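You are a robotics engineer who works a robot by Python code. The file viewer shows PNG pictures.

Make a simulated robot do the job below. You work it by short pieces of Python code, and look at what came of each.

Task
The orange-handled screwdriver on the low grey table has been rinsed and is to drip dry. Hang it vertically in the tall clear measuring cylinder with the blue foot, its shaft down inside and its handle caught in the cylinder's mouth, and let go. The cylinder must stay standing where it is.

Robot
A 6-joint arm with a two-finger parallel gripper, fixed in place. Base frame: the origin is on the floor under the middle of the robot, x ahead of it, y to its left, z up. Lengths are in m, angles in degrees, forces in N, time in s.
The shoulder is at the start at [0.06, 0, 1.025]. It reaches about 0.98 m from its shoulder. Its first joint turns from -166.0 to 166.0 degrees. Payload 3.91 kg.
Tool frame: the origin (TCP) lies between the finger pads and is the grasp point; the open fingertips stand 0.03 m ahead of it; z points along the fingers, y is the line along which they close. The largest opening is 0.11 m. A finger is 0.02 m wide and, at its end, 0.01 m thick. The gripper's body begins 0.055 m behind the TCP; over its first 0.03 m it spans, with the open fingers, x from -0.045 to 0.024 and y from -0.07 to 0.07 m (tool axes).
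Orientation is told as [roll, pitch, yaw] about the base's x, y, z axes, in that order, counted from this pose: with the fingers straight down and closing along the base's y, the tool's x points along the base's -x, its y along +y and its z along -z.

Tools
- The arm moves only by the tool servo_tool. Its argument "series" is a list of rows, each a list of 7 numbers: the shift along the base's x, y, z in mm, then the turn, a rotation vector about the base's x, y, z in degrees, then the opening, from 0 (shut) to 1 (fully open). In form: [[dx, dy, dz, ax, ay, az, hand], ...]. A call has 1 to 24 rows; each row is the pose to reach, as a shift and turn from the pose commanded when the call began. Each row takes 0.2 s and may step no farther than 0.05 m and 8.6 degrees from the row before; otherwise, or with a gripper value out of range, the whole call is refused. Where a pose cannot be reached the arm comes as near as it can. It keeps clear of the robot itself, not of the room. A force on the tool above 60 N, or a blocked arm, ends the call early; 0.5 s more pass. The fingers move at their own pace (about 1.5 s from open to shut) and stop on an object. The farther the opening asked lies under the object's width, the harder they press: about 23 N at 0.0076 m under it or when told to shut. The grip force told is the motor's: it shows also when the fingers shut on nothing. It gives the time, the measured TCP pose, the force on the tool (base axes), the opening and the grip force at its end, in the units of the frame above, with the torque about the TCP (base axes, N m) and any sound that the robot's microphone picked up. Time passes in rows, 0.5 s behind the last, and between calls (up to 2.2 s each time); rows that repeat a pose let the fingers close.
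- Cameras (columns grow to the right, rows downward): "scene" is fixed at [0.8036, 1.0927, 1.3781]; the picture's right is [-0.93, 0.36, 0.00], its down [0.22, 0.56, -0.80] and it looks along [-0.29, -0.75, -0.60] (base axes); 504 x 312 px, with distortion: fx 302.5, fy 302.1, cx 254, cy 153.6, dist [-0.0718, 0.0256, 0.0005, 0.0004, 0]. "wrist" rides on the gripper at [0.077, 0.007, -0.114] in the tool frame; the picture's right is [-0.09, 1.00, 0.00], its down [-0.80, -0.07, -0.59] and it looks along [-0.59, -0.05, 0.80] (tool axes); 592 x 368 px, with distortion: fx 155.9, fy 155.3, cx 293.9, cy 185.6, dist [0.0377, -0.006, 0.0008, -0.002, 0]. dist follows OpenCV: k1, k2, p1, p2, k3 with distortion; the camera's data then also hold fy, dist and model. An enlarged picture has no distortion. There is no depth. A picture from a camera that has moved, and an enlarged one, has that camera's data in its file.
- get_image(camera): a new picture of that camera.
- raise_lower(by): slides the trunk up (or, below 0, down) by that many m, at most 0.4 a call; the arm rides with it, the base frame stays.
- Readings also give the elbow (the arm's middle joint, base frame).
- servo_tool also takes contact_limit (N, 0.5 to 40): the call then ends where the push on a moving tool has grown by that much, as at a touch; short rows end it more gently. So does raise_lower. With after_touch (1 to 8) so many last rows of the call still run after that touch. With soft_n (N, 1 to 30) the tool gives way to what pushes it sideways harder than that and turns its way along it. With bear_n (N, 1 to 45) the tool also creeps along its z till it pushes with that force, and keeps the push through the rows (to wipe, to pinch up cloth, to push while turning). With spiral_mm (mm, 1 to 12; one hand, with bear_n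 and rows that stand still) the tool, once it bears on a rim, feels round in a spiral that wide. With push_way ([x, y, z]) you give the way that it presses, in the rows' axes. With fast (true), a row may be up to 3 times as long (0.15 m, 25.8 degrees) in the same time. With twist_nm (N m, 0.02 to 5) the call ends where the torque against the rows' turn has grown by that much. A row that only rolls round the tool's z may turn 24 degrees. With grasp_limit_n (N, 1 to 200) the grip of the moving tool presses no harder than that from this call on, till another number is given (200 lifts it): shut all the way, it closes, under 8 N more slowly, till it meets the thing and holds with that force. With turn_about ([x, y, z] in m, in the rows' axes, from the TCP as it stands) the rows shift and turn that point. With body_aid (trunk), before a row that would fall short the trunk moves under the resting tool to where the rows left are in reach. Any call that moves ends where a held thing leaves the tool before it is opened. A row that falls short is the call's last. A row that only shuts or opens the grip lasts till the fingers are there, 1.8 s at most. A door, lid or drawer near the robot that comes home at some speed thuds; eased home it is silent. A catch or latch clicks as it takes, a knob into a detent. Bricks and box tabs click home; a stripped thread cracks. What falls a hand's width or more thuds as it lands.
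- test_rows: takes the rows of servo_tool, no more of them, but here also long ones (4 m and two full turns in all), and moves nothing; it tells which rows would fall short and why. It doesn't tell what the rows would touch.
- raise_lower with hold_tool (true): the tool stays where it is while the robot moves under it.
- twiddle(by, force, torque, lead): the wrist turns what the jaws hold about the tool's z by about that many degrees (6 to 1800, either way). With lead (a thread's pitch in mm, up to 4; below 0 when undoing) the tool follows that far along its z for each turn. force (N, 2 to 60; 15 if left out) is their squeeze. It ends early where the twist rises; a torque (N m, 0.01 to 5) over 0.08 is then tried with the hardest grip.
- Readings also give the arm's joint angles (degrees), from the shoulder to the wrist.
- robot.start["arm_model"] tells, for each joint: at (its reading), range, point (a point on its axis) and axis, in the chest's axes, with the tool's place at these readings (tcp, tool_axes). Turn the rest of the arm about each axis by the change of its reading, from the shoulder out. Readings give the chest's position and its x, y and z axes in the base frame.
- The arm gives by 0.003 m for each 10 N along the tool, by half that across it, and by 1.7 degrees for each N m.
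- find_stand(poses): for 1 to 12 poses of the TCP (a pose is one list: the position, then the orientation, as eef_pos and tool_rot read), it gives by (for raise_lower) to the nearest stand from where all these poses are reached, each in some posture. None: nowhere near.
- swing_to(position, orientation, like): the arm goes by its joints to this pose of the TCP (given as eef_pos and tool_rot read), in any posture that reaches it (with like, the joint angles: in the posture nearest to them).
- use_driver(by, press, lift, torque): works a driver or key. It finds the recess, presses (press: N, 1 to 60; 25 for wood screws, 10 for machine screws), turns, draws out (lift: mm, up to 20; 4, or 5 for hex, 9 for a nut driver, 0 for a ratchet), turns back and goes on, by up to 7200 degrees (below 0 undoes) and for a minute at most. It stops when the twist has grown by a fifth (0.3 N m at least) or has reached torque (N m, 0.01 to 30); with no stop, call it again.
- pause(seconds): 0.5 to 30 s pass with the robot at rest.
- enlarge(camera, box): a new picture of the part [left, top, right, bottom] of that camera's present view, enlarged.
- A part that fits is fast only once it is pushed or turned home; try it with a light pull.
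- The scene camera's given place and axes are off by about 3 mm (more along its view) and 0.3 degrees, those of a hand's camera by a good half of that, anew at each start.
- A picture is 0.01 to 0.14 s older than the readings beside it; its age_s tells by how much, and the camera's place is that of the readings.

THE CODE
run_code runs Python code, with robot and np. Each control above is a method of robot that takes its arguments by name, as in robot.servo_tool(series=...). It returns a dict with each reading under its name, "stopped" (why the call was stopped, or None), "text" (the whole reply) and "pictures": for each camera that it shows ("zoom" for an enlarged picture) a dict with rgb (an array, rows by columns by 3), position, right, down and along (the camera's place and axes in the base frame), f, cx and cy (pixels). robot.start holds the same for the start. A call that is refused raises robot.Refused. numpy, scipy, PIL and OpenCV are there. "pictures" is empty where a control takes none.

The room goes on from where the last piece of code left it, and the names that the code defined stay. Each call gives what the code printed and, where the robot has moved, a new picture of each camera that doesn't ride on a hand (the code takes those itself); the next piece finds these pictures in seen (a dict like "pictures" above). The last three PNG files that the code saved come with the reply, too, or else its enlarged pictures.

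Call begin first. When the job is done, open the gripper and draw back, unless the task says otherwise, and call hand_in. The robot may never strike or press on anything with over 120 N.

Request:
begin()

```text
The code runs in /workdir/runs/start0.
t: 0.0
eef_pos: [0.4274, 0.2687, 1.0898]
tool_rot: [0.0, 0.0, 0.0]
contact_force: [-0.1, -0.3, 0.8]
ft_torque: [-0.02, 0.01, 0.03]
gripper_width: 0.1102
gripper_force: 0.1
joint angles: [-36.3, 9.4, 0.0, 105.2, 0.0, 65.4, 36.3]
elbow: [0.1447, 0.0623, 1.4146]
trunk travel left (down, up): [-0.45, 0.16]
chest position: [0.0003, -0.0005, 1.0251]
chest axes: [[1.0, -0.0001, -0.0001], [0.0001, 1.0, -0.0001], [0.0001, 0.0001, 1.0]]
at 0 s; pictures: scene
```

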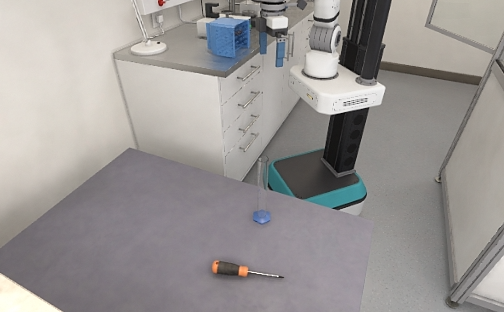

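```python
print(robot.start.keys())
print(robot.start['arm_model'])
from PIL import Image
def sv(p,name,s=1):
    im=Image.fromarray(p['rgb']); 
    if s!=1: im=im.resize((im.width*s,im.height*s),Image.LANCZOS)
    im.save(name)
r=robot.get_image(camera='wrist'); w0=r['pictures']['wrist']; sv(w0,'w.png',2)
print({k:v for k,v in w0.items() if k!='rgb'})
r=robot.enlarge(camera='scene',box=[195,240,305,300]); z1=r['pictures']['zoom']; sv(z1,'z1.png')
print({k:v for k,v in z1.items() if k!='rgb'},z1['rgb'].shape)
r=robot.enlarge(camera='scene',box=[205,145,325,235]); z2=r['pictures']['zoom']; sv(z2,'z2.png')
print({k:v for k,v in z2.items() if k!='rgb'},z2['rgb'].shape)
```

```text
dict_keys(['stopped', 'text', 't', 'eef_pos', 'tool_rot', 'contact_force', 'ft_torque', 'gripper_width', 'gripper_force', 'joint angles', 'elbow', 'trunk travel left (down, up)', 'chest position', 'chest axes', 'pictures', 'arm_model'])
{'at': [-36.31, 9.41, 0.0, 105.16, 0.0, 65.44, 36.32], 'range': [[-164.0, 164.0], [-84.0, 118.0], [0.0, 0.0], [2.0, 147.0], [-164.0, 164.0], [-115.0, 115.0], [-172.0, 172.0]], 'point': [[0.0599, 0.0, -0.1598], [0.0599, -0.0001, 0.0002], [0.0757, 0.0116, 0.1185], [0.1426, 0.0607, 0.3886], [0.242, 0.1338, 0.3738], [0.4264, 0.2693, 0.2692], [0.4264, 0.2693, 0.1992]], 'axis': [[0.0001, 0.0001, -1.0], [-0.5922, 0.8058, 0.0], [0.0, 0.0, 0.0], [-0.5922, 0.8058, 0.0], [0.7329, 0.5386, -0.4157], [-0.5923, 0.8058, -0.0001], [0.0001, -0.0001, -1.0]], 'slides': [False, False, False, False, False, False, False], 'tcp': [0.4264, 0.2693, 0.0642], 'tool_axes': [[-1.0, 0.0, -0.0001], [0.0, 1.0, -0.0001], [0.0001, -0.0001, -1.0]]}
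{'position': array([0.349 , 0.2773, 1.2042]), 'right': array([ 8.620e-02,  9.963e-01, -7.000e-04]), 'down': array([ 0.8009, -0.0689,  0.5947]), 'along': array([ 0.5924, -0.0519, -0.8039]), 'f': 155.9, 'cx': 293.9, 'cy': 185.6, 'fy': 155.3, 'dist': array([ 0.0377, -0.006 ,  0.0008, -0.002 ,  0.    ]), 'model': 'radial', 'age_s': 0.016}
{'position': array([0.8036, 1.0927, 1.3781]), 'right': array([-0.9313,  0.3644,  0.    ]), 'down': array([ 0.2176,  0.5561, -0.8021]), 'along': array([-0.2923, -0.747 , -0.5971]), 'f': 1361.4, 'cx': 270.4, 'cy': -375.3, 'age_s': 0.064} (313, 504, 3)
{'position': array([0.8036, 1.0927, 1.3781]), 'right': array([-0.9313,  0.3644,  0.    ]), 'down': array([ 0.2176,  0.5561, -0.8021]), 'along': array([-0.2923, -0.747 , -0.5971]), 'f': 1040.9, 'cx': 213.6, 'cy': 29.6, 'age_s': 0.064} (313, 504, 3)
at 0 s; pictures: w.png, z1.png, z2.png
```

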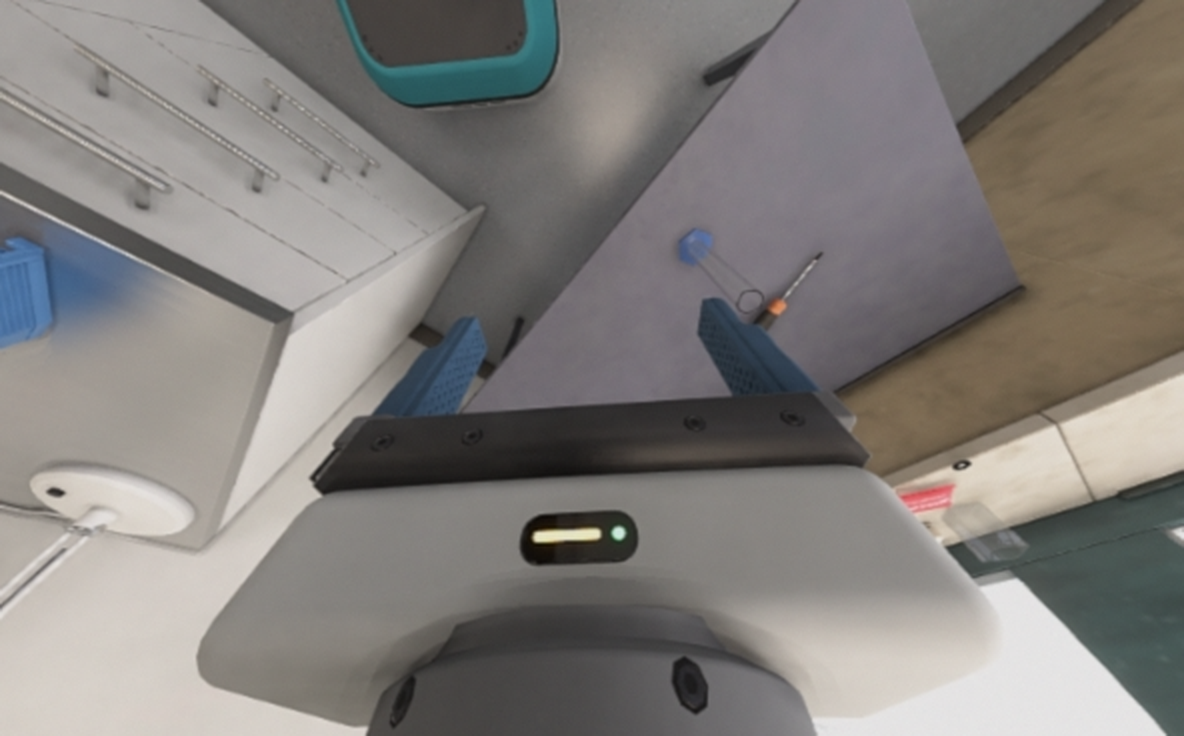

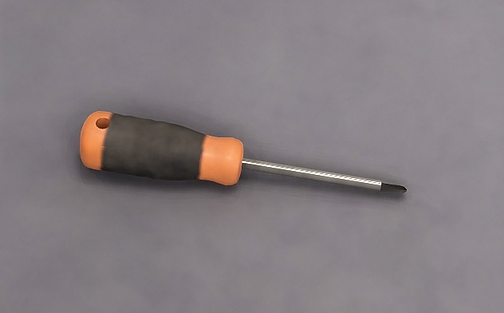

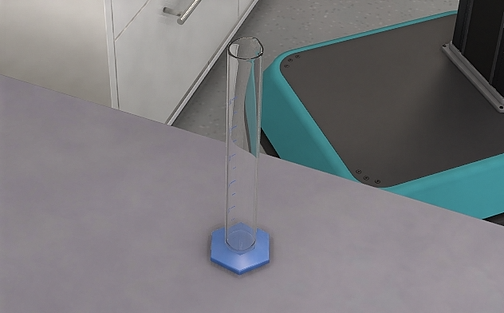

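```python
import cv2
from scipy.spatial.transform import Rotation as Rot
def ray(p,u,v):
    if 'dist' in p and p['dist'] is not None:
        K=np.array([[p['f'],0,p['cx']],[0,p.get('fy',p['f']),p['cy']],[0,0,1]])
        x,y=cv2.undistortPointsIter(np.array([[[u,v]]],float),K,np.array(p['dist'],float),None,None,(3,100,1e-9))[0,0]
    else:
        x=(u-p['cx'])/p['f']; y=(v-p['cy'])/p.get('fy',p['f'])
    d=np.array(p['along'])+x*np.array(p['right'])+y*np.array(p['down'])
    return np.array(p['position']),d/np.linalg.norm(d)
def proj(p,X):
    X=np.atleast_2d(X)-np.array(p['position'])
    c=np.stack([X@np.array(p['right']),X@np.array(p['down']),X@np.array(p['along'])],1)
    K=np.array([[p['f'],0,p['cx']],[0,p.get('fy',p['f']),p['cy']],[0,0,1]])
    d=np.array(p['dist'],float) if 'dist' in p else np.zeros(5)
    return cv2.projectPoints(c,np.zeros(3),np.zeros(3),K,d)[0][:,0]
def tri(*rays):
    A=np.zeros((3,3));b=np.zeros(3)
    for o,d in rays:
        M=np.eye(3)-np.outer(d,d);A+=M;b+=M@o
    X=np.linalg.solve(A,b)
    return X,[float(np.linalg.norm(np.cross(X-o,d))) for o,d in rays]
def onz(p,u,v,z):
    o,d=ray(p,u,v); return o+d*(z-o[2])/d[2]
np.set_printoptions(precision=4,suppress=True)
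r=robot.enlarge(camera='wrist',box=[325,105,425,175]); z3=r['pictures']['zoom']; sv(z3,'z3.png',2)
print({k:v for k,v in z3.items() if k!='rgb'},z3['rgb'].shape)
print('tip',tri(ray(z1,407,190),ray(w0,822/2,252/2)))
print('collar',tri(ray(z1,242,162),ray(w0,785/2,298/2)))
print('foot',tri(ray(z2,240,245),ray(w0,696/2,246/2)))
print('mouth',tri(ray(z2,245,48),ray(w0,750/2,300/2)))
```

```text
{'position': array([0.349 , 0.2773, 1.2042]), 'right': array([ 0.0862,  0.9963, -0.0007]), 'down': array([ 0.8009, -0.0689,  0.5947]), 'along': array([ 0.5924, -0.0519, -0.8039]), 'f': 834.8, 'cx': -131.8, 'cy': 429.5, 'age_s': 0.016} (373, 592, 3)
tip (array([0.5567, 0.6926, 0.6017]), [0.00037032735894259623, 0.00037032735894274146])
collar (array([0.6427, 0.6454, 0.6101]), [0.004456342526840258, 0.004456342526840149])
foot (array([0.5258, 0.4606, 0.6017]), [0.0026353947586390137, 0.002635394758639105])
mouth (array([0.5253, 0.4597, 0.844 ]), [0.0021631396646178596, 0.002163139664617832])
at 0 s; pictures: z3.png
```

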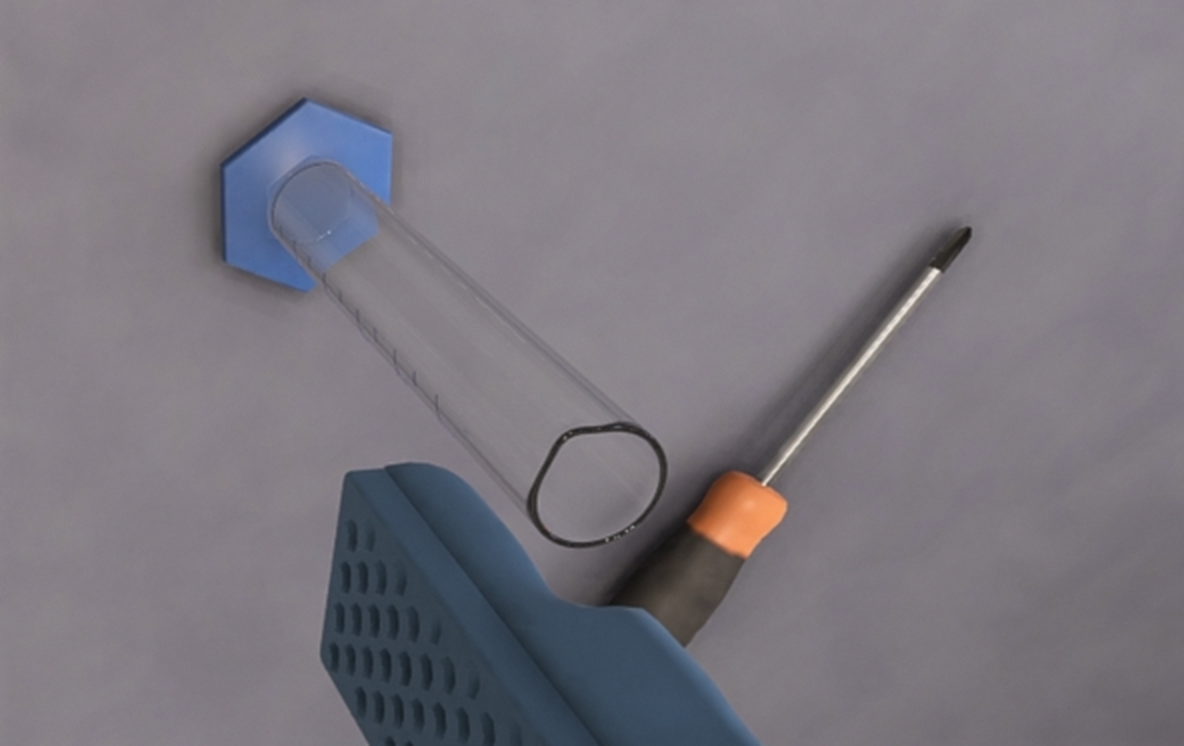

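```python
s0=robot.start['pictures']['scene']
for uv in [(131,148),(372,220),(360,311),(0,248),(250,185)]:
    print(uv,onz(s0,*uv,0.595))
print('butt',onz(z1,82,138,0.612),'collar',onz(z1,242,162,0.610),'tip',onz(z1,407,190,0.602))
am=robot.start['arm_model']
def fk(q,chest):
    R=np.eye(3);t=np.zeros(3);pts=[]
    for i in range(7):
        p=np.array(am['point'][i]);a=np.array(am['axis'][i])
        pts.append(R@p+t+chest)
        if np.linalg.norm(a)>0.5:
            Ri=Rot.from_rotvec(a/np.linalg.norm(a)*np.radians(q[i]-am['at'][i])).as_matrix()
            t=t+R@(p-Ri@p);R=R@Ri
    return R@np.array(am['tcp'])+t+chest, R@np.array(am['tool_axes']).T, np.array(pts)
print(fk(am['at'],np.array(robot.start['chest position'])))
r=robot.enlarge(camera='scene',box=[230,0,400,120]); sv(r['pictures']['zoom'],'z1.png',2)
sv(s0,'s.png',2)
```

```text
(131, 148) [ 0.9205 -0.1283  0.595 ]
(372, 220) [0.1858 0.6089 0.595 ]
(360, 311) [0.4137 0.8489 0.595 ]
(0, 248) [1.3477 0.2852 0.595 ]
(250, 185) [0.5075 0.2941 0.595 ]
butt [0.7343 0.5921 0.612 ] collar [0.6464 0.6428 0.61  ] tip [0.5571 0.6926 0.602 ]
(array([0.4267, 0.2688, 1.0893]), array([[-1.    ,  0.    ,  0.0001],
       [ 0.    ,  1.    , -0.0001],
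       [-0.0001, -0.0001, -1.    ]]), array([[ 0.0602, -0.0005,  0.8653],
       [ 0.0602, -0.0006,  1.0253],
       [ 0.076 ,  0.0111,  1.1436],
       [ 0.1429,  0.0602,  1.4137],
       [ 0.2423,  0.1333,  1.3989],
       [ 0.4267,  0.2688,  1.2943],
       [ 0.4267,  0.2688,  1.2243]]))
at 0 s; pictures: z1.png, s.png
```

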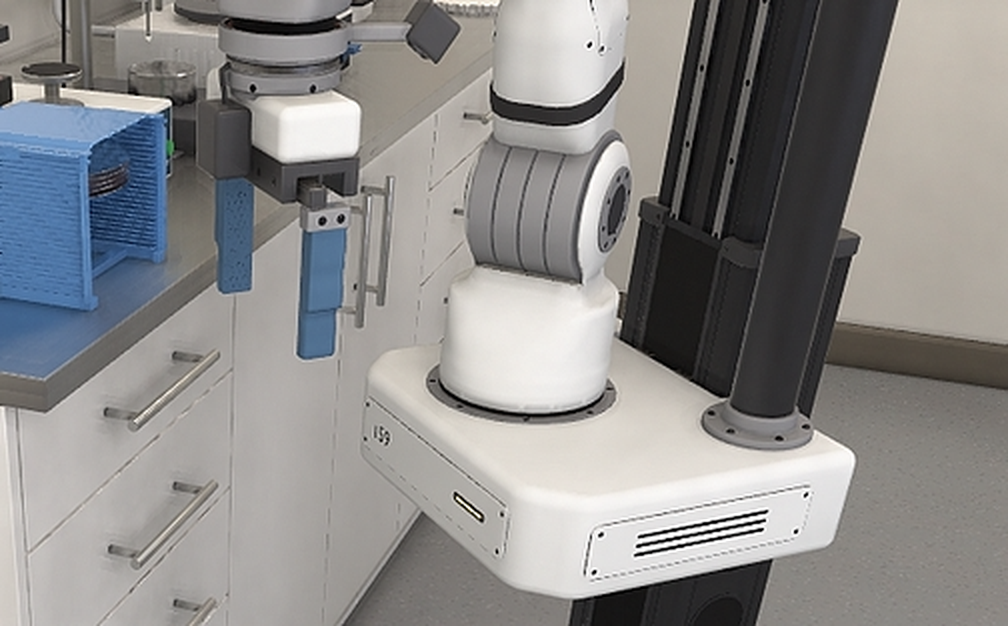

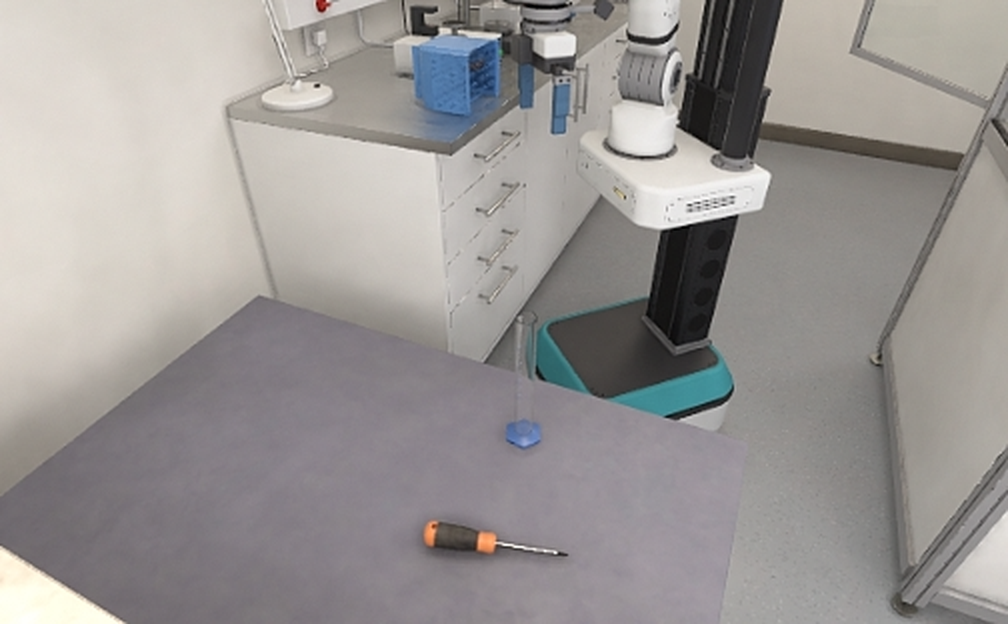

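```python
R0=np.diag([-1.,1,-1])
def rpy2R(rpy): return Rot.from_euler('xyz',rpy,degrees=True).as_matrix()@R0
def R2rpy(R): return Rot.from_matrix(R@R0.T).as_euler('xyz',degrees=True)
st={'r':robot.start}
def cur():
    r=st['r']; return np.array(r['eef_pos']),rpy2R(r['tool_rot'])
def show(r):
    print({k:r[k] for k in ['stopped','t','eef_pos','tool_rot','contact_force','ft_torque','gripper_width','gripper_force','joint angles','chest position'] if k in r})
def mkrows(p,R,hand,step=0.03,astep=6,ease=True):
    p0,Rc=cur(); dp=np.array(p)-p0; rv=Rot.from_matrix(R@Rc.T).as_rotvec(degrees=True)
    n=int(max(1,np.ceil(np.linalg.norm(dp)/step),np.ceil(np.linalg.norm(rv)/astep)))
    return [[*(dp*1000*k/n),*(rv*k/n),hand] for k in range(1,n+1)]
def goto(p,R,hand,step=0.03,astep=6,quiet=False,**kw):
    while True:
        rows=mkrows(p,R,hand,step,astep)
        last=len(rows)<=24
        rows=[[float(x) for x in r_] for r_ in rows[:24]]
        r=robot.servo_tool(series=rows,**kw); st['r']=r
        if r['stopped'] or last: break
    if not quiet: show(r)
    return r
def test(p,R,hand=1):
    rows=mkrows(p,R,hand,0.1,20)
    r=robot.test_rows(series=[[float(x) for x in r_] for r_ in rows]); print(r['text']); return r
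U=np.array([1,1,0])/2**.5;V=np.array([-1,1,0])/2**.5;Z=np.array([0,0,1.])
def uvz(u,v,z): return u*U+v*V+z*Z
def wimg():
    return robot.get_image(camera='wrist')['pictures']['wrist']
def zoom(cam,c,half,name=None,s=2):
    W,H=(592,368) if cam=='wrist' else (504,312)
    hx=half;hy=half*H/W
    b=[int(round(x)) for x in [max(0,c[0]-hx),max(0,c[1]-hy),min(W,c[0]+hx),min(H,c[1]+hy)]]
    z=robot.enlarge(camera=cam,box=b)['pictures']['zoom']
    if name: sv(z,name,s)
    return z
p=uvz(0.75,-0.046,0.96);R=rpy2R([0,0,45])
test(p,R)
goto(p,R,1)
w1=wimg();sv(w1,'w.png',2)
a1=zoom('wrist',proj(w1,[0.645,0.643,0.61])[0],60,'z1.png')
b1=zoom('wrist',proj(w1,[0.5255,0.46,0.844])[0],50,'z2.png')
```

```text
every row is in reach
{'stopped': None, 't': 2.5, 'eef_pos': [0.5615, 0.4967, 0.9576], 'tool_rot': [0.2, 0.1, 45.1], 'contact_force': [0.6, -0.4, 0.0], 'ft_torque': [-0.01, -0.04, 0.03], 'gripper_width': 0.1102, 'gripper_force': 0.0, 'joint angles': [-44.8, 52.8, 0.0, 54.4, 0.1, 72.8, -0.2], 'chest position': [0.0002, -0.0007, 1.0252]}
at 2 s; pictures: scene, w.png, z1.png, z2.png
```

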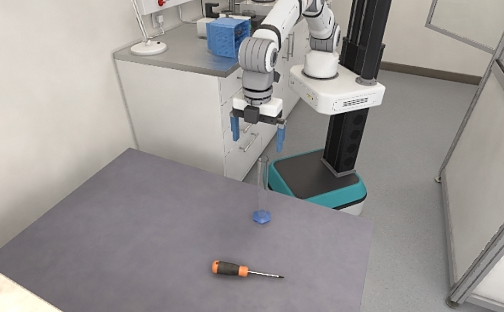

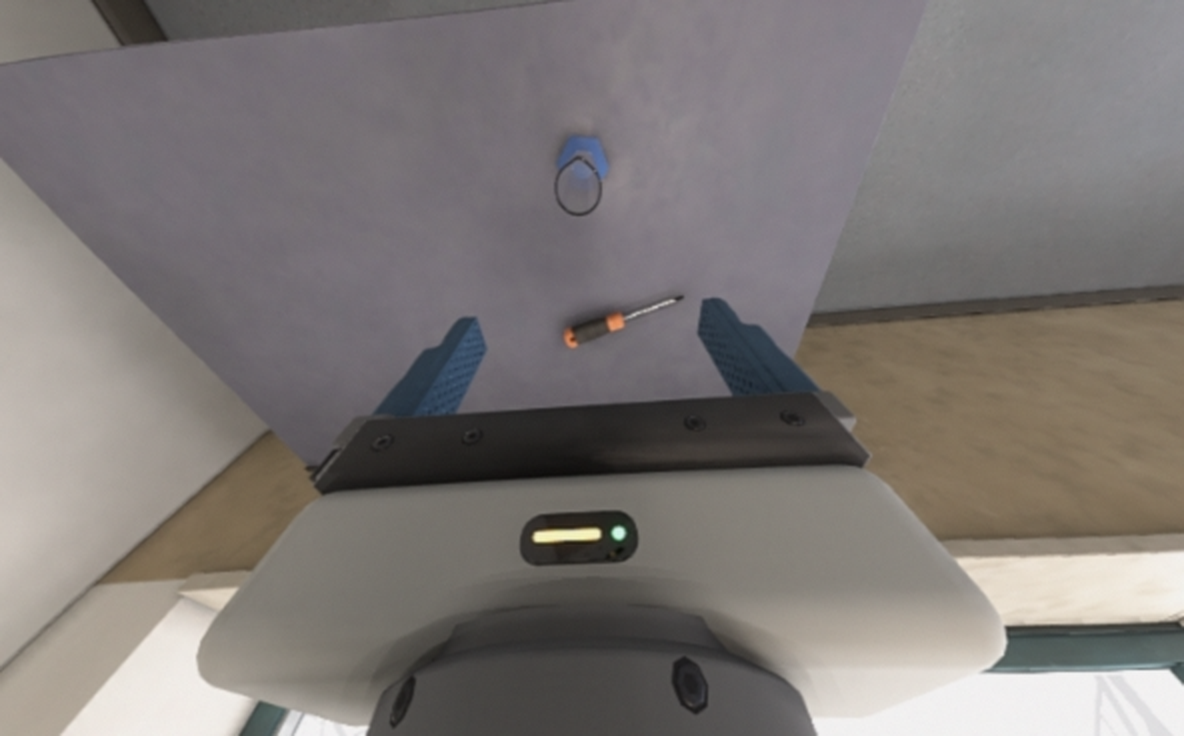

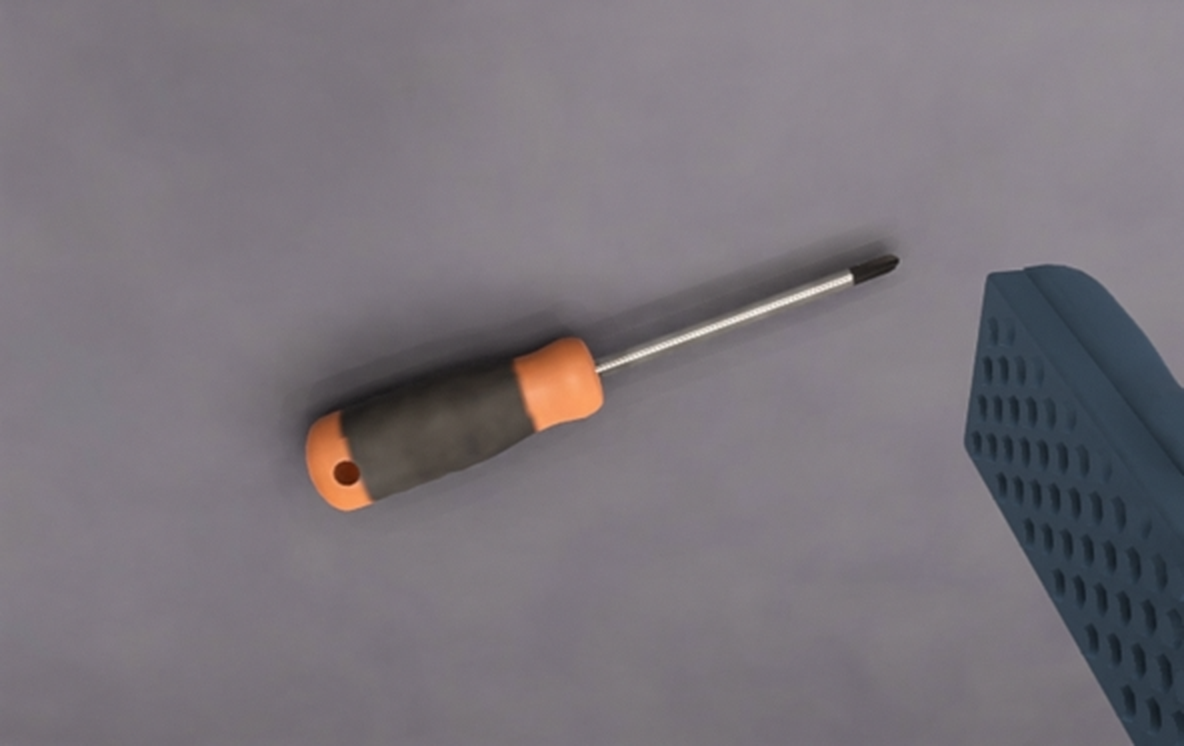

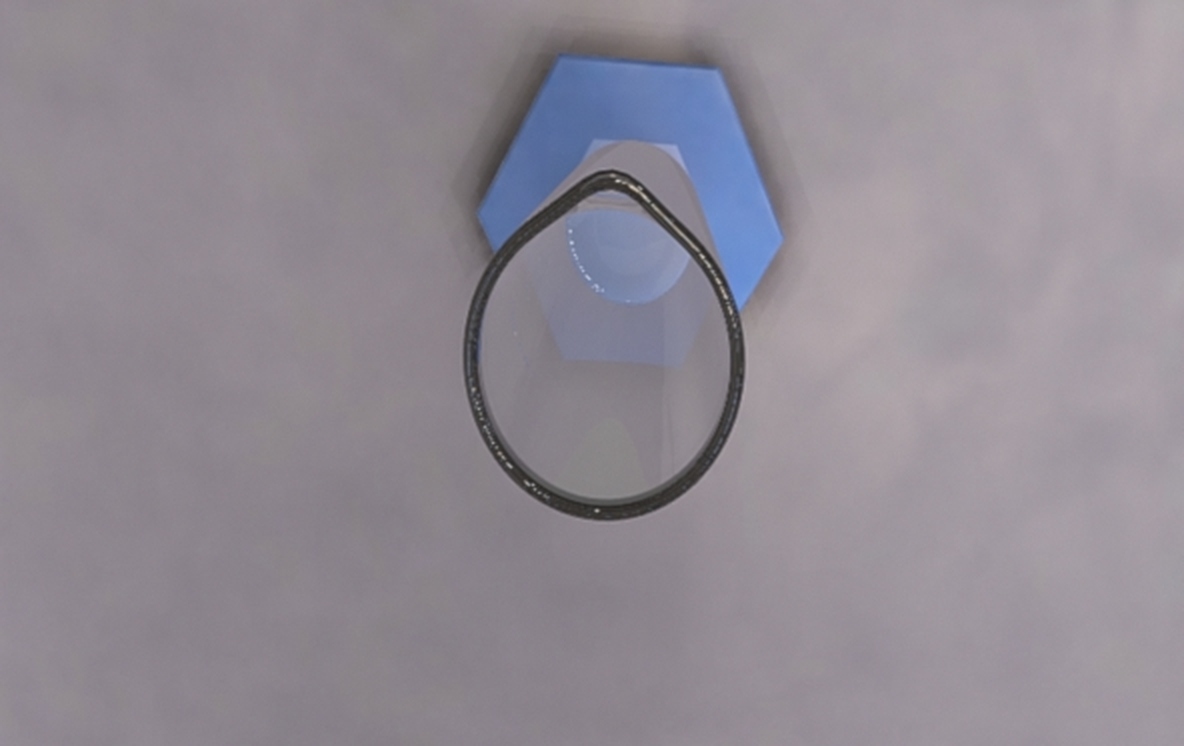

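```python
print('tip',tri(ray(z1,407,190),ray(z3,970/2,227/2),ray(a1,899/2,260/2)))
for uv in [(464,360),(745,360),(605,519),(479,360),(731,360)]:
    print(onz(b1,uv[0]/2,uv[1]/2,0.844))
p=uvz(0.74,0.16,0.93);R=rpy2R([0,0,45])
test(p,R)
goto(p,R,1)
w2=wimg();sv(w2,'w.png',2)
a2=zoom('wrist',proj(w2,[0.645,0.643,0.61])[0],60,'z1.png')
b2=zoom('wrist',proj(w2,[0.5255,0.46,0.76])[0],80,'z2.png')
```

```text
tip (array([0.556 , 0.6933, 0.6022]), [0.0013363142093731943, 0.0007861127827324856, 0.0013310008874478372])
[0.5336 0.4493 0.844 ]
[0.5143 0.4724 0.844 ]
[0.5359 0.4706 0.844 ]
[0.5325 0.4506 0.844 ]
[0.5152 0.4713 0.844 ]
every row is in reach
{'stopped': None, 't': 4.4, 'eef_pos': [0.4091, 0.6423, 0.9319], 'tool_rot': [0.0, 0.0, 44.8], 'contact_force': [0.7, 0.1, 1.2], 'ft_torque': [0.03, 0.04, -0.01], 'gripper_width': 0.1102, 'gripper_force': 0.1, 'joint angles': [-61.5, 59.5, 0.0, 45.5, -0.1, 75.1, 16.7], 'chest position': [0.0004, -0.0007, 1.0252]}
at 4 s; pictures: scene, w.png, z1.png, z2.png
```

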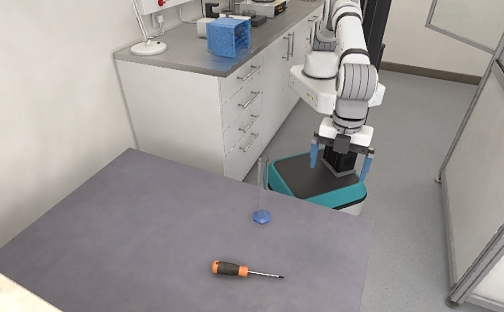

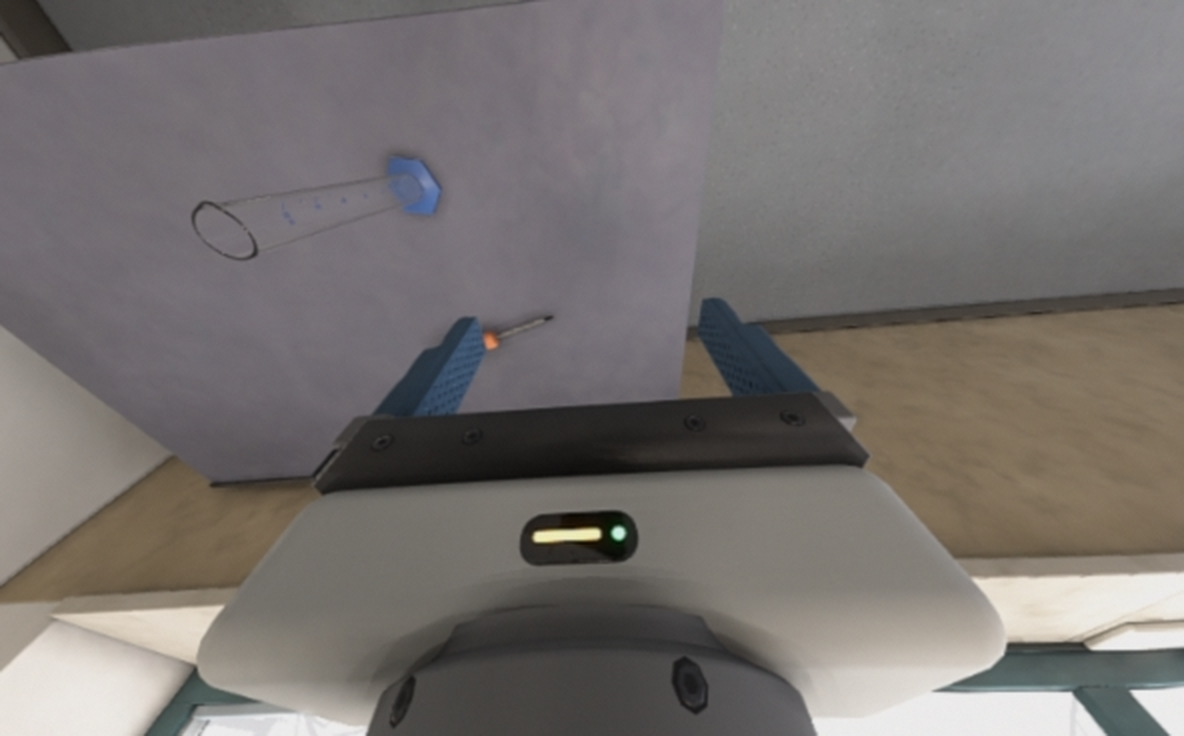

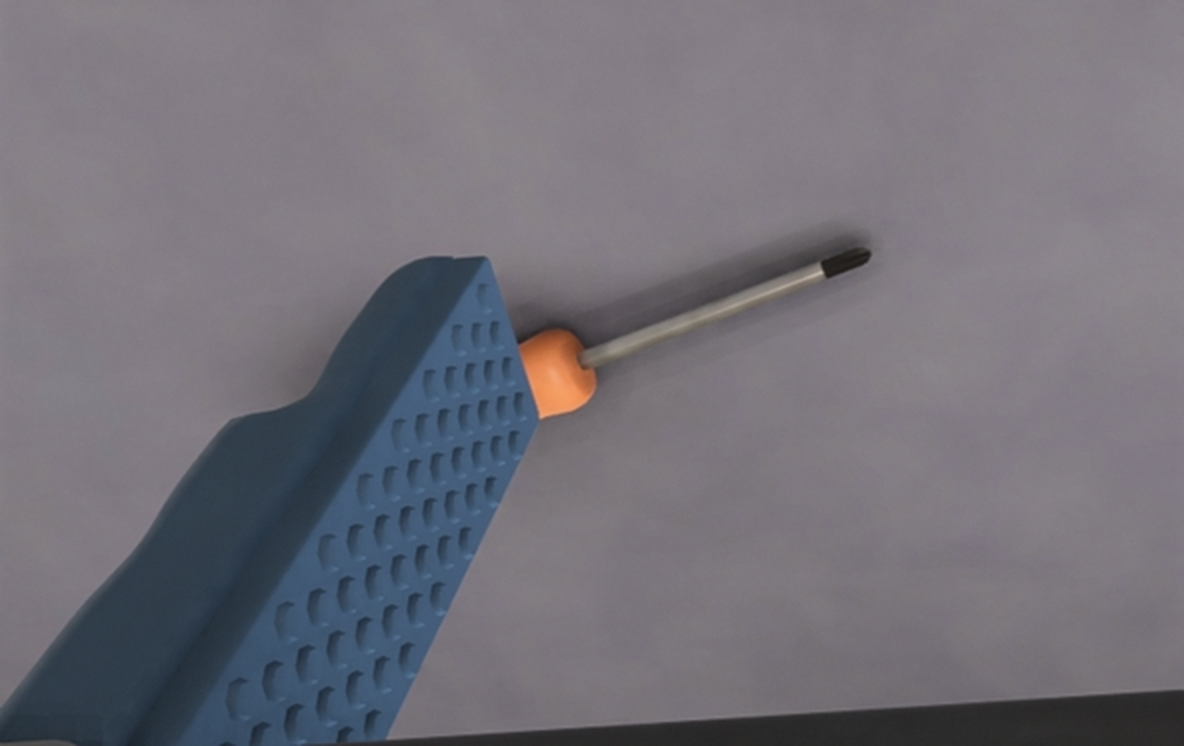

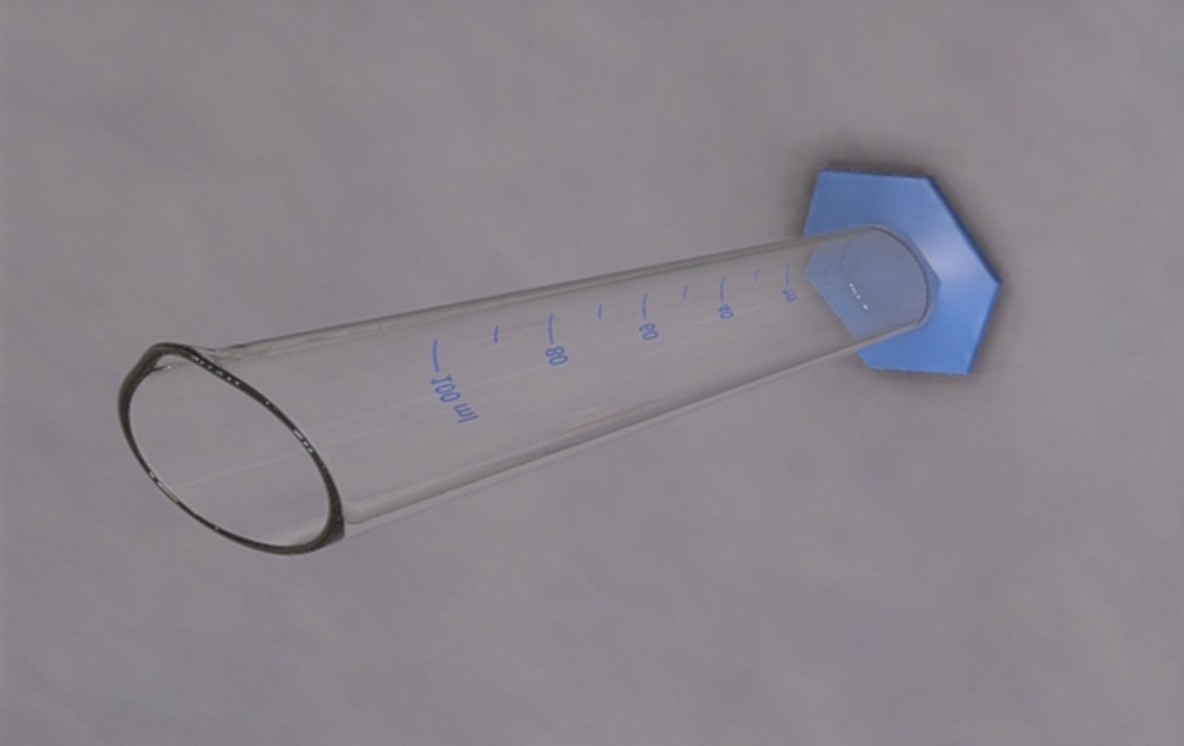

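```python
from scipy.optimize import least_squares
def r2(p,u,v): return ray(p,(u+.5)/2-.5,(v+.5)/2-.5)
print('tip',tri(ray(z1,407,190),r2(z3,970,227),r2(a1,899,260),r2(a2,871,255)))
print('tip wrist only',tri(r2(z3,970,227),r2(a1,899,260),r2(a2,871,255)))
print('black',tri(ray(z1,381,186),r2(z3,935,267),r2(a1,852,276),r2(a2,823,269)))
print('collar',tri(r2(a1,596,370),r2(a2,583,360),r2(z3,763,485)))
print('hexA',tri(r2(b1,560,56),r2(b2,822,170),r2(z3,222,166)))
print('hexB',tri(r2(b1,720,70),r2(b2,926,178),r2(z3,305,99)))
print('hexC',tri(r2(b1,782,238),r2(b2,998,284),r2(z3,390,133)))
rim=[(b1,[(471,360),(738,360),(605,511),(500,459),(700,466),(484,290),(726,290),(550,499),(660,497)]),
     (b2,[(125,400),(152,473),(216,528),(290,549),(336,510),(302,440),(267,402)]),
     (z3,[(533,505),(580,544),(630,529),(662,470),(640,432),(548,535)])]
def res(x):
    out=[]
    for p,l in rim:
        for uv in l:
            o,d=r2(p,*uv);X=o+d*(x[2]-o[2])/d[2]
            out.append(np.linalg.norm(X[:2]-x[:2])-x[3])
    return np.array(out)*1000
f=least_squares(res,[0.525,0.46,0.844,0.014]);print(f.x,f.fun)
def oz2(p,u,v,z):
    o,d=r2(p,u,v);return o+d*(z-o[2])/d[2]
zz=0.612
for n,A,B in [('collar',(572,337),(596,414)),('neck',(513,360),(538,431)),('max',(420,382),(452,474)),('rear',(340,411),(372,503))]:
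    oa,da=r2(a1,*A);ob,db=r2(a1,*B);m=oz2(a1,(A[0]+B[0])/2,(A[1]+B[1])/2,zz)
    print(n,m,np.arccos(da@db)*np.linalg.norm(m-oa))
print('butt',oz2(a1,312,468,zz))
```

```text
tip (array([0.5558, 0.6928, 0.6017]), [0.0013202075727443904, 0.00038603896470125053, 0.0016787767623911288, 0.0012354888011602615])
tip wrist only (array([0.5548, 0.6921, 0.6036]), [0.0005496300521164984, 0.0014507844619095146, 0.0009527595158940509])
black (array([0.5692, 0.6847, 0.6021]), [0.001715175370645571, 0.0007663565646182996, 0.0021589520627936626, 0.0018841782636613172])
collar (array([0.643 , 0.642 , 0.6099]), [0.0015240476765260524, 0.002282711417079148, 0.001035137022678659])
hexA (array([0.5118, 0.4307, 0.6013]), [0.0018655569893693234, 0.0014641464539766442, 0.000851907956717606])
hexB (array([0.4927, 0.4568, 0.6015]), [0.0021738020065684683, 0.0014589382429668893, 0.0009849114923947795])
hexC (array([0.5059, 0.4864, 0.6015]), [0.0016222486965094328, 0.0013666484655651021, 0.0007274845365657091])
[0.5238 0.4601 0.8457 0.0144] [-0.6776  0.3356  0.5282  0.3829  0.6305 -0.9859  0.2254  0.4818  0.5651
  0.6967 -0.0678 -0.9611 -1.6604 -0.6779 -0.3094  0.8103  0.2501  0.4105
  0.8391 -0.6912 -0.6503  0.5253]
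collar [0.6472 0.6409 0.612 ] 0.02642050378943859
neck [0.665  0.6311 0.612 ] 0.024882929684179322
max [0.6935 0.6161 0.612 ] 0.03264846901050768
rear [0.7197 0.6023 0.612 ] 0.033066411726287014
butt [0.7328 0.5934 0.612 ]
at 4 s; pictures: none, as the robot has not moved
```

```python
r=robot.raise_lower(by=-0.2); st['r']=r; show(r)
p=uvz(0.74,0.17,0.75);R=rpy2R([0,0,-10])
test(p,R)
goto(p,R,1)
w3=wimg();sv(w3,'w.png',2)
a3=zoom('wrist',proj(w3,[0.645,0.643,0.61])[0],60,'z1.png')
b3=zoom('wrist',proj(w3,[0.5255,0.46,0.72])[0],170,'z2.png')
```

```text
{'stopped': None, 't': 7.5, 'eef_pos': [0.4096, 0.6416, 0.7328], 'tool_rot': [0.0, 0.0, 44.8], 'contact_force': [-0.1, 0.0, -0.4], 'ft_torque': [-0.02, -0.02, -0.03], 'gripper_width': 0.1102, 'gripper_force': 0.0, 'joint angles': [-61.4, 59.4, 0.0, 45.6, -0.1, 75.0, 16.6], 'chest position': [-0.0001, 0.0009, 0.8266]}
every row is in reach
{'stopped': None, 't': 10.0, 'eef_pos': [0.4033, 0.6448, 0.7487], 'tool_rot': [-0.2, 0.0, -9.8], 'contact_force': [-0.8, -0.3, 0.6], 'ft_torque': [-0.02, -0.03, -0.01], 'gripper_width': 0.1102, 'gripper_force': 0.1, 'joint angles': [-62.0, 58.7, 0.0, 44.3, -0.1, 77.2, 71.8], 'chest position': [-0.0001, 0.0009, 0.8267]}
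at 10 s; pictures: scene, w.png, z1.png, z2.png
```

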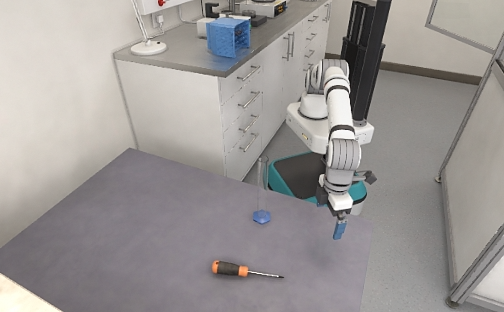

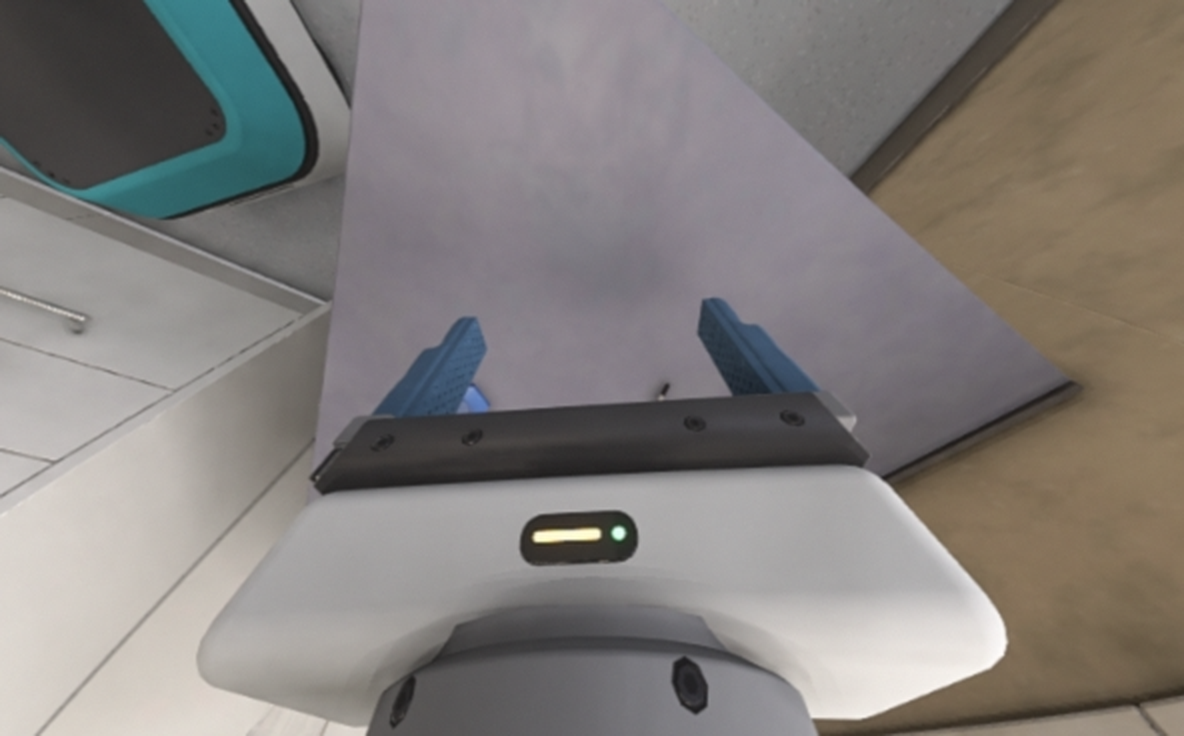

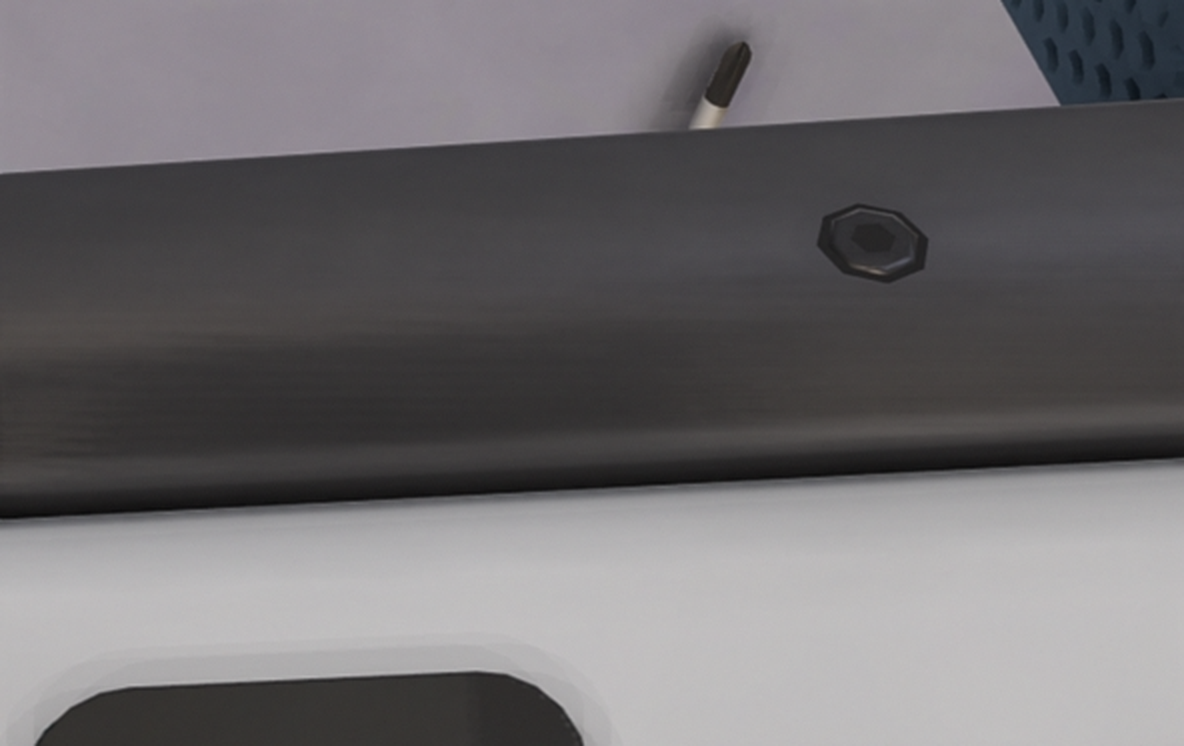

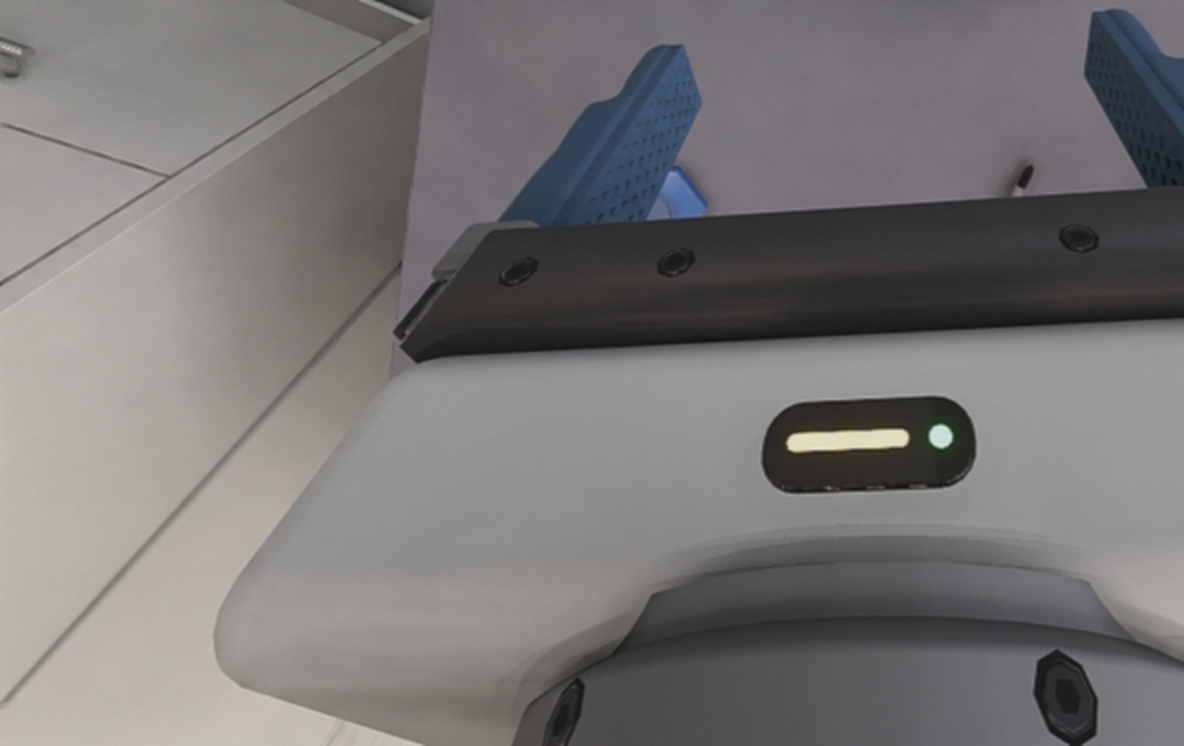

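```python
R=rpy2R([0,0,-10])
goto([0.403,0.644,0.645],R,0.4)
r=robot.pause(seconds=0.6); st['r']=r; show(r)
rows=[[0,0,-1.5*k,0,0,0,0.4] for k in range(1,21)]
r=robot.servo_tool(series=rows,contact_limit=3); st['r']=r; print(r['text'])
r=robot.pause(seconds=0.6); st['r']=r; show(r)
z=zoom('scene',proj(s0,[0.403,0.644,0.68])[0],70,'z1.png')
```

```text
{'stopped': None, 't': 11.2, 'eef_pos': [0.4029, 0.643, 0.6456], 'tool_rot': [-0.1, 0.0, -9.8], 'contact_force': [0.3, -0.8, 0.1], 'ft_torque': [-0.03, 0.0, 0.01], 'gripper_width': 0.0443, 'gripper_force': 0.1, 'joint angles': [-61.9, 64.1, 0.0, 49.9, 0.0, 66.2, 71.8], 'chest position': [-0.0002, 0.0008, 0.8268]}
{'stopped': None, 't': 11.8, 'eef_pos': [0.4026, 0.643, 0.6452], 'tool_rot': [-0.1, 0.0, -9.9], 'contact_force': [0.2, 0.2, -0.3], 'ft_torque': [0.01, 0.01, 0.01], 'gripper_width': 0.0443, 'gripper_force': 0.3, 'joint angles': [-61.9, 64.1, 0.0, 50.0, 0.0, 66.1, 71.8], 'chest position': [-0.0001, 0.0008, 0.8268]}
t: 16.1
eef_pos: [0.4023, 0.6432, 0.6235]
tool_rot: [0.0, 0.0, -9.8]
contact_force: [-0.3, -0.3, 0.6]
ft_torque: [-0.02, 0.02, -0.02]
gripper_width: 0.0443
gripper_force: 0.1
joint angles: [-61.9, 65.7, 0.0, 50.4, 0.0, 64.0, 71.8]
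elbow: [0.2402, 0.3366, 0.9574]
joints allow a turn about the tool's z of: [100.0, -240.0]
trunk travel left (down, up): [-0.251, 0.359]
chest position: [-0.0001, 0.0008, 0.8267]
chest axes: [[1.0, 0.0, -0.0001], [0.0, 1.0, 0.0], [0.0001, 0.0, 1.0]]
stopped in row 19: the force on the tool changed by as much as was asked; the commanded pose now lies on the row's line, as far along as the tool got
{'stopped': None, 't': 16.7, 'eef_pos': [0.4023, 0.6432, 0.6235], 'tool_rot': [0.0, 0.0, -9.9], 'contact_force': [-0.1, 1.3, 0.4], 'ft_torque': [0.04, -0.03, 0.0], 'gripper_width': 0.0443, 'gripper_force': 0.2, 'joint angles': [-61.9, 65.8, 0.0, 50.4, 0.0, 64.0, 71.8], 'chest position': [-0.0001, 0.0008, 0.8268]}
at 17 s; pictures: scene, z1.png
```

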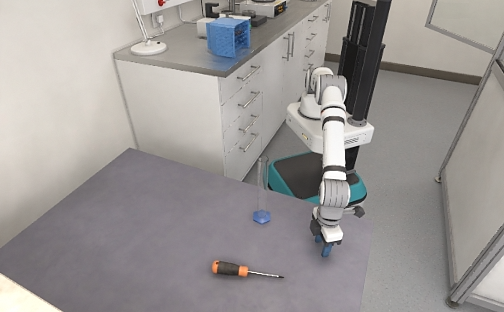

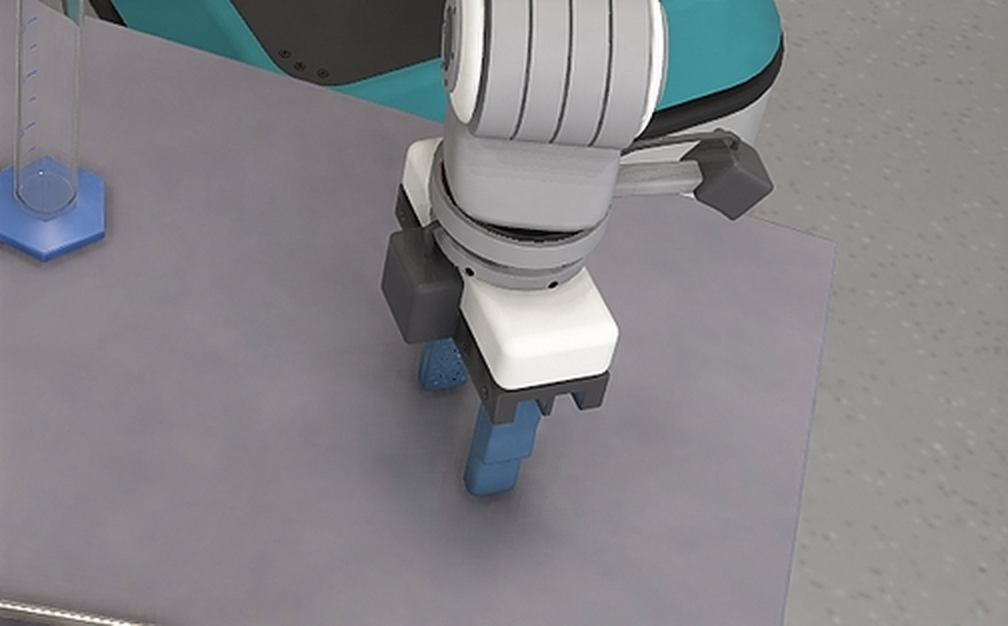

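```python
r=robot.servo_tool(series=[[0,0,-1,0,0,0,0.4]]*4); st['r']=r; show(r)
r=robot.servo_tool(series=[[0,0,20,0,0,0,0.4],[0,0,40,0,0,0,0.4]]); st['r']=r; show(r)
goto(uvz(0.70,0.17,0.74),rpy2R([0,0,45]),1)
p=uvz(0.80,0.13,0.72);R=rpy2R([0,-35,20])
test(p,R)
goto(p,R,1)
w4=wimg();sv(w4,'w.png',2)
a4=zoom('wrist',proj(w4,[0.645,0.643,0.61])[0],70,'z1.png')
```

```text
{'stopped': None, 't': 17.5, 'eef_pos': [0.4024, 0.6427, 0.6218], 'tool_rot': [0.1, 0.0, -9.9], 'contact_force': [-0.1, 1.7, 3.2], 'ft_torque': [0.08, -0.02, 0.02], 'gripper_width': 0.0443, 'gripper_force': 0.7, 'joint angles': [-61.9, 65.5, 0.0, 50.8, 0.0, 63.7, 71.8], 'chest position': [-0.0002, 0.0007, 0.8268]}
{'stopped': None, 't': 18.4, 'eef_pos': [0.4041, 0.6407, 0.6598], 'tool_rot': [-0.1, 0.0, -9.8], 'contact_force': [0.9, -0.6, 1.1], 'ft_torque': [0.0, -0.01, -0.03], 'gripper_width': 0.0442, 'gripper_force': 0.0, 'joint angles': [-61.9, 62.9, 0.0, 50.1, 0.0, 67.2, 71.7], 'chest position': [-0.0001, 0.0009, 0.8267]}
{'stopped': None, 't': 20.8, 'eef_pos': [0.3748, 0.6173, 0.7401], 'tool_rot': [0.1, -0.1, 44.6], 'contact_force': [0.5, -0.4, 1.2], 'ft_torque': [0.0, 0.0, -0.03], 'gripper_width': 0.11, 'gripper_force': 0.1, 'joint angles': [-63.0, 51.1, 0.0, 60.8, 0.0, 68.0, 18.2], 'chest position': [-0.0001, 0.0009, 0.8267]}
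every row is in reach
{'stopped': None, 't': 22.9, 'eef_pos': [0.4745, 0.6588, 0.7191], 'tool_rot': [-0.1, -34.9, 20.4], 'contact_force': [0.7, 0.1, -0.3], 'ft_torque': [0.01, 0.0, 0.01], 'gripper_width': 0.11, 'gripper_force': 0.1, 'joint angles': [-63.9, 54.0, 0.0, 64.4, -37.1, 41.0, 67.7], 'chest position': [-0.0002, 0.0008, 0.8268]}
at 23 s; pictures: scene, w.png, z1.png
```

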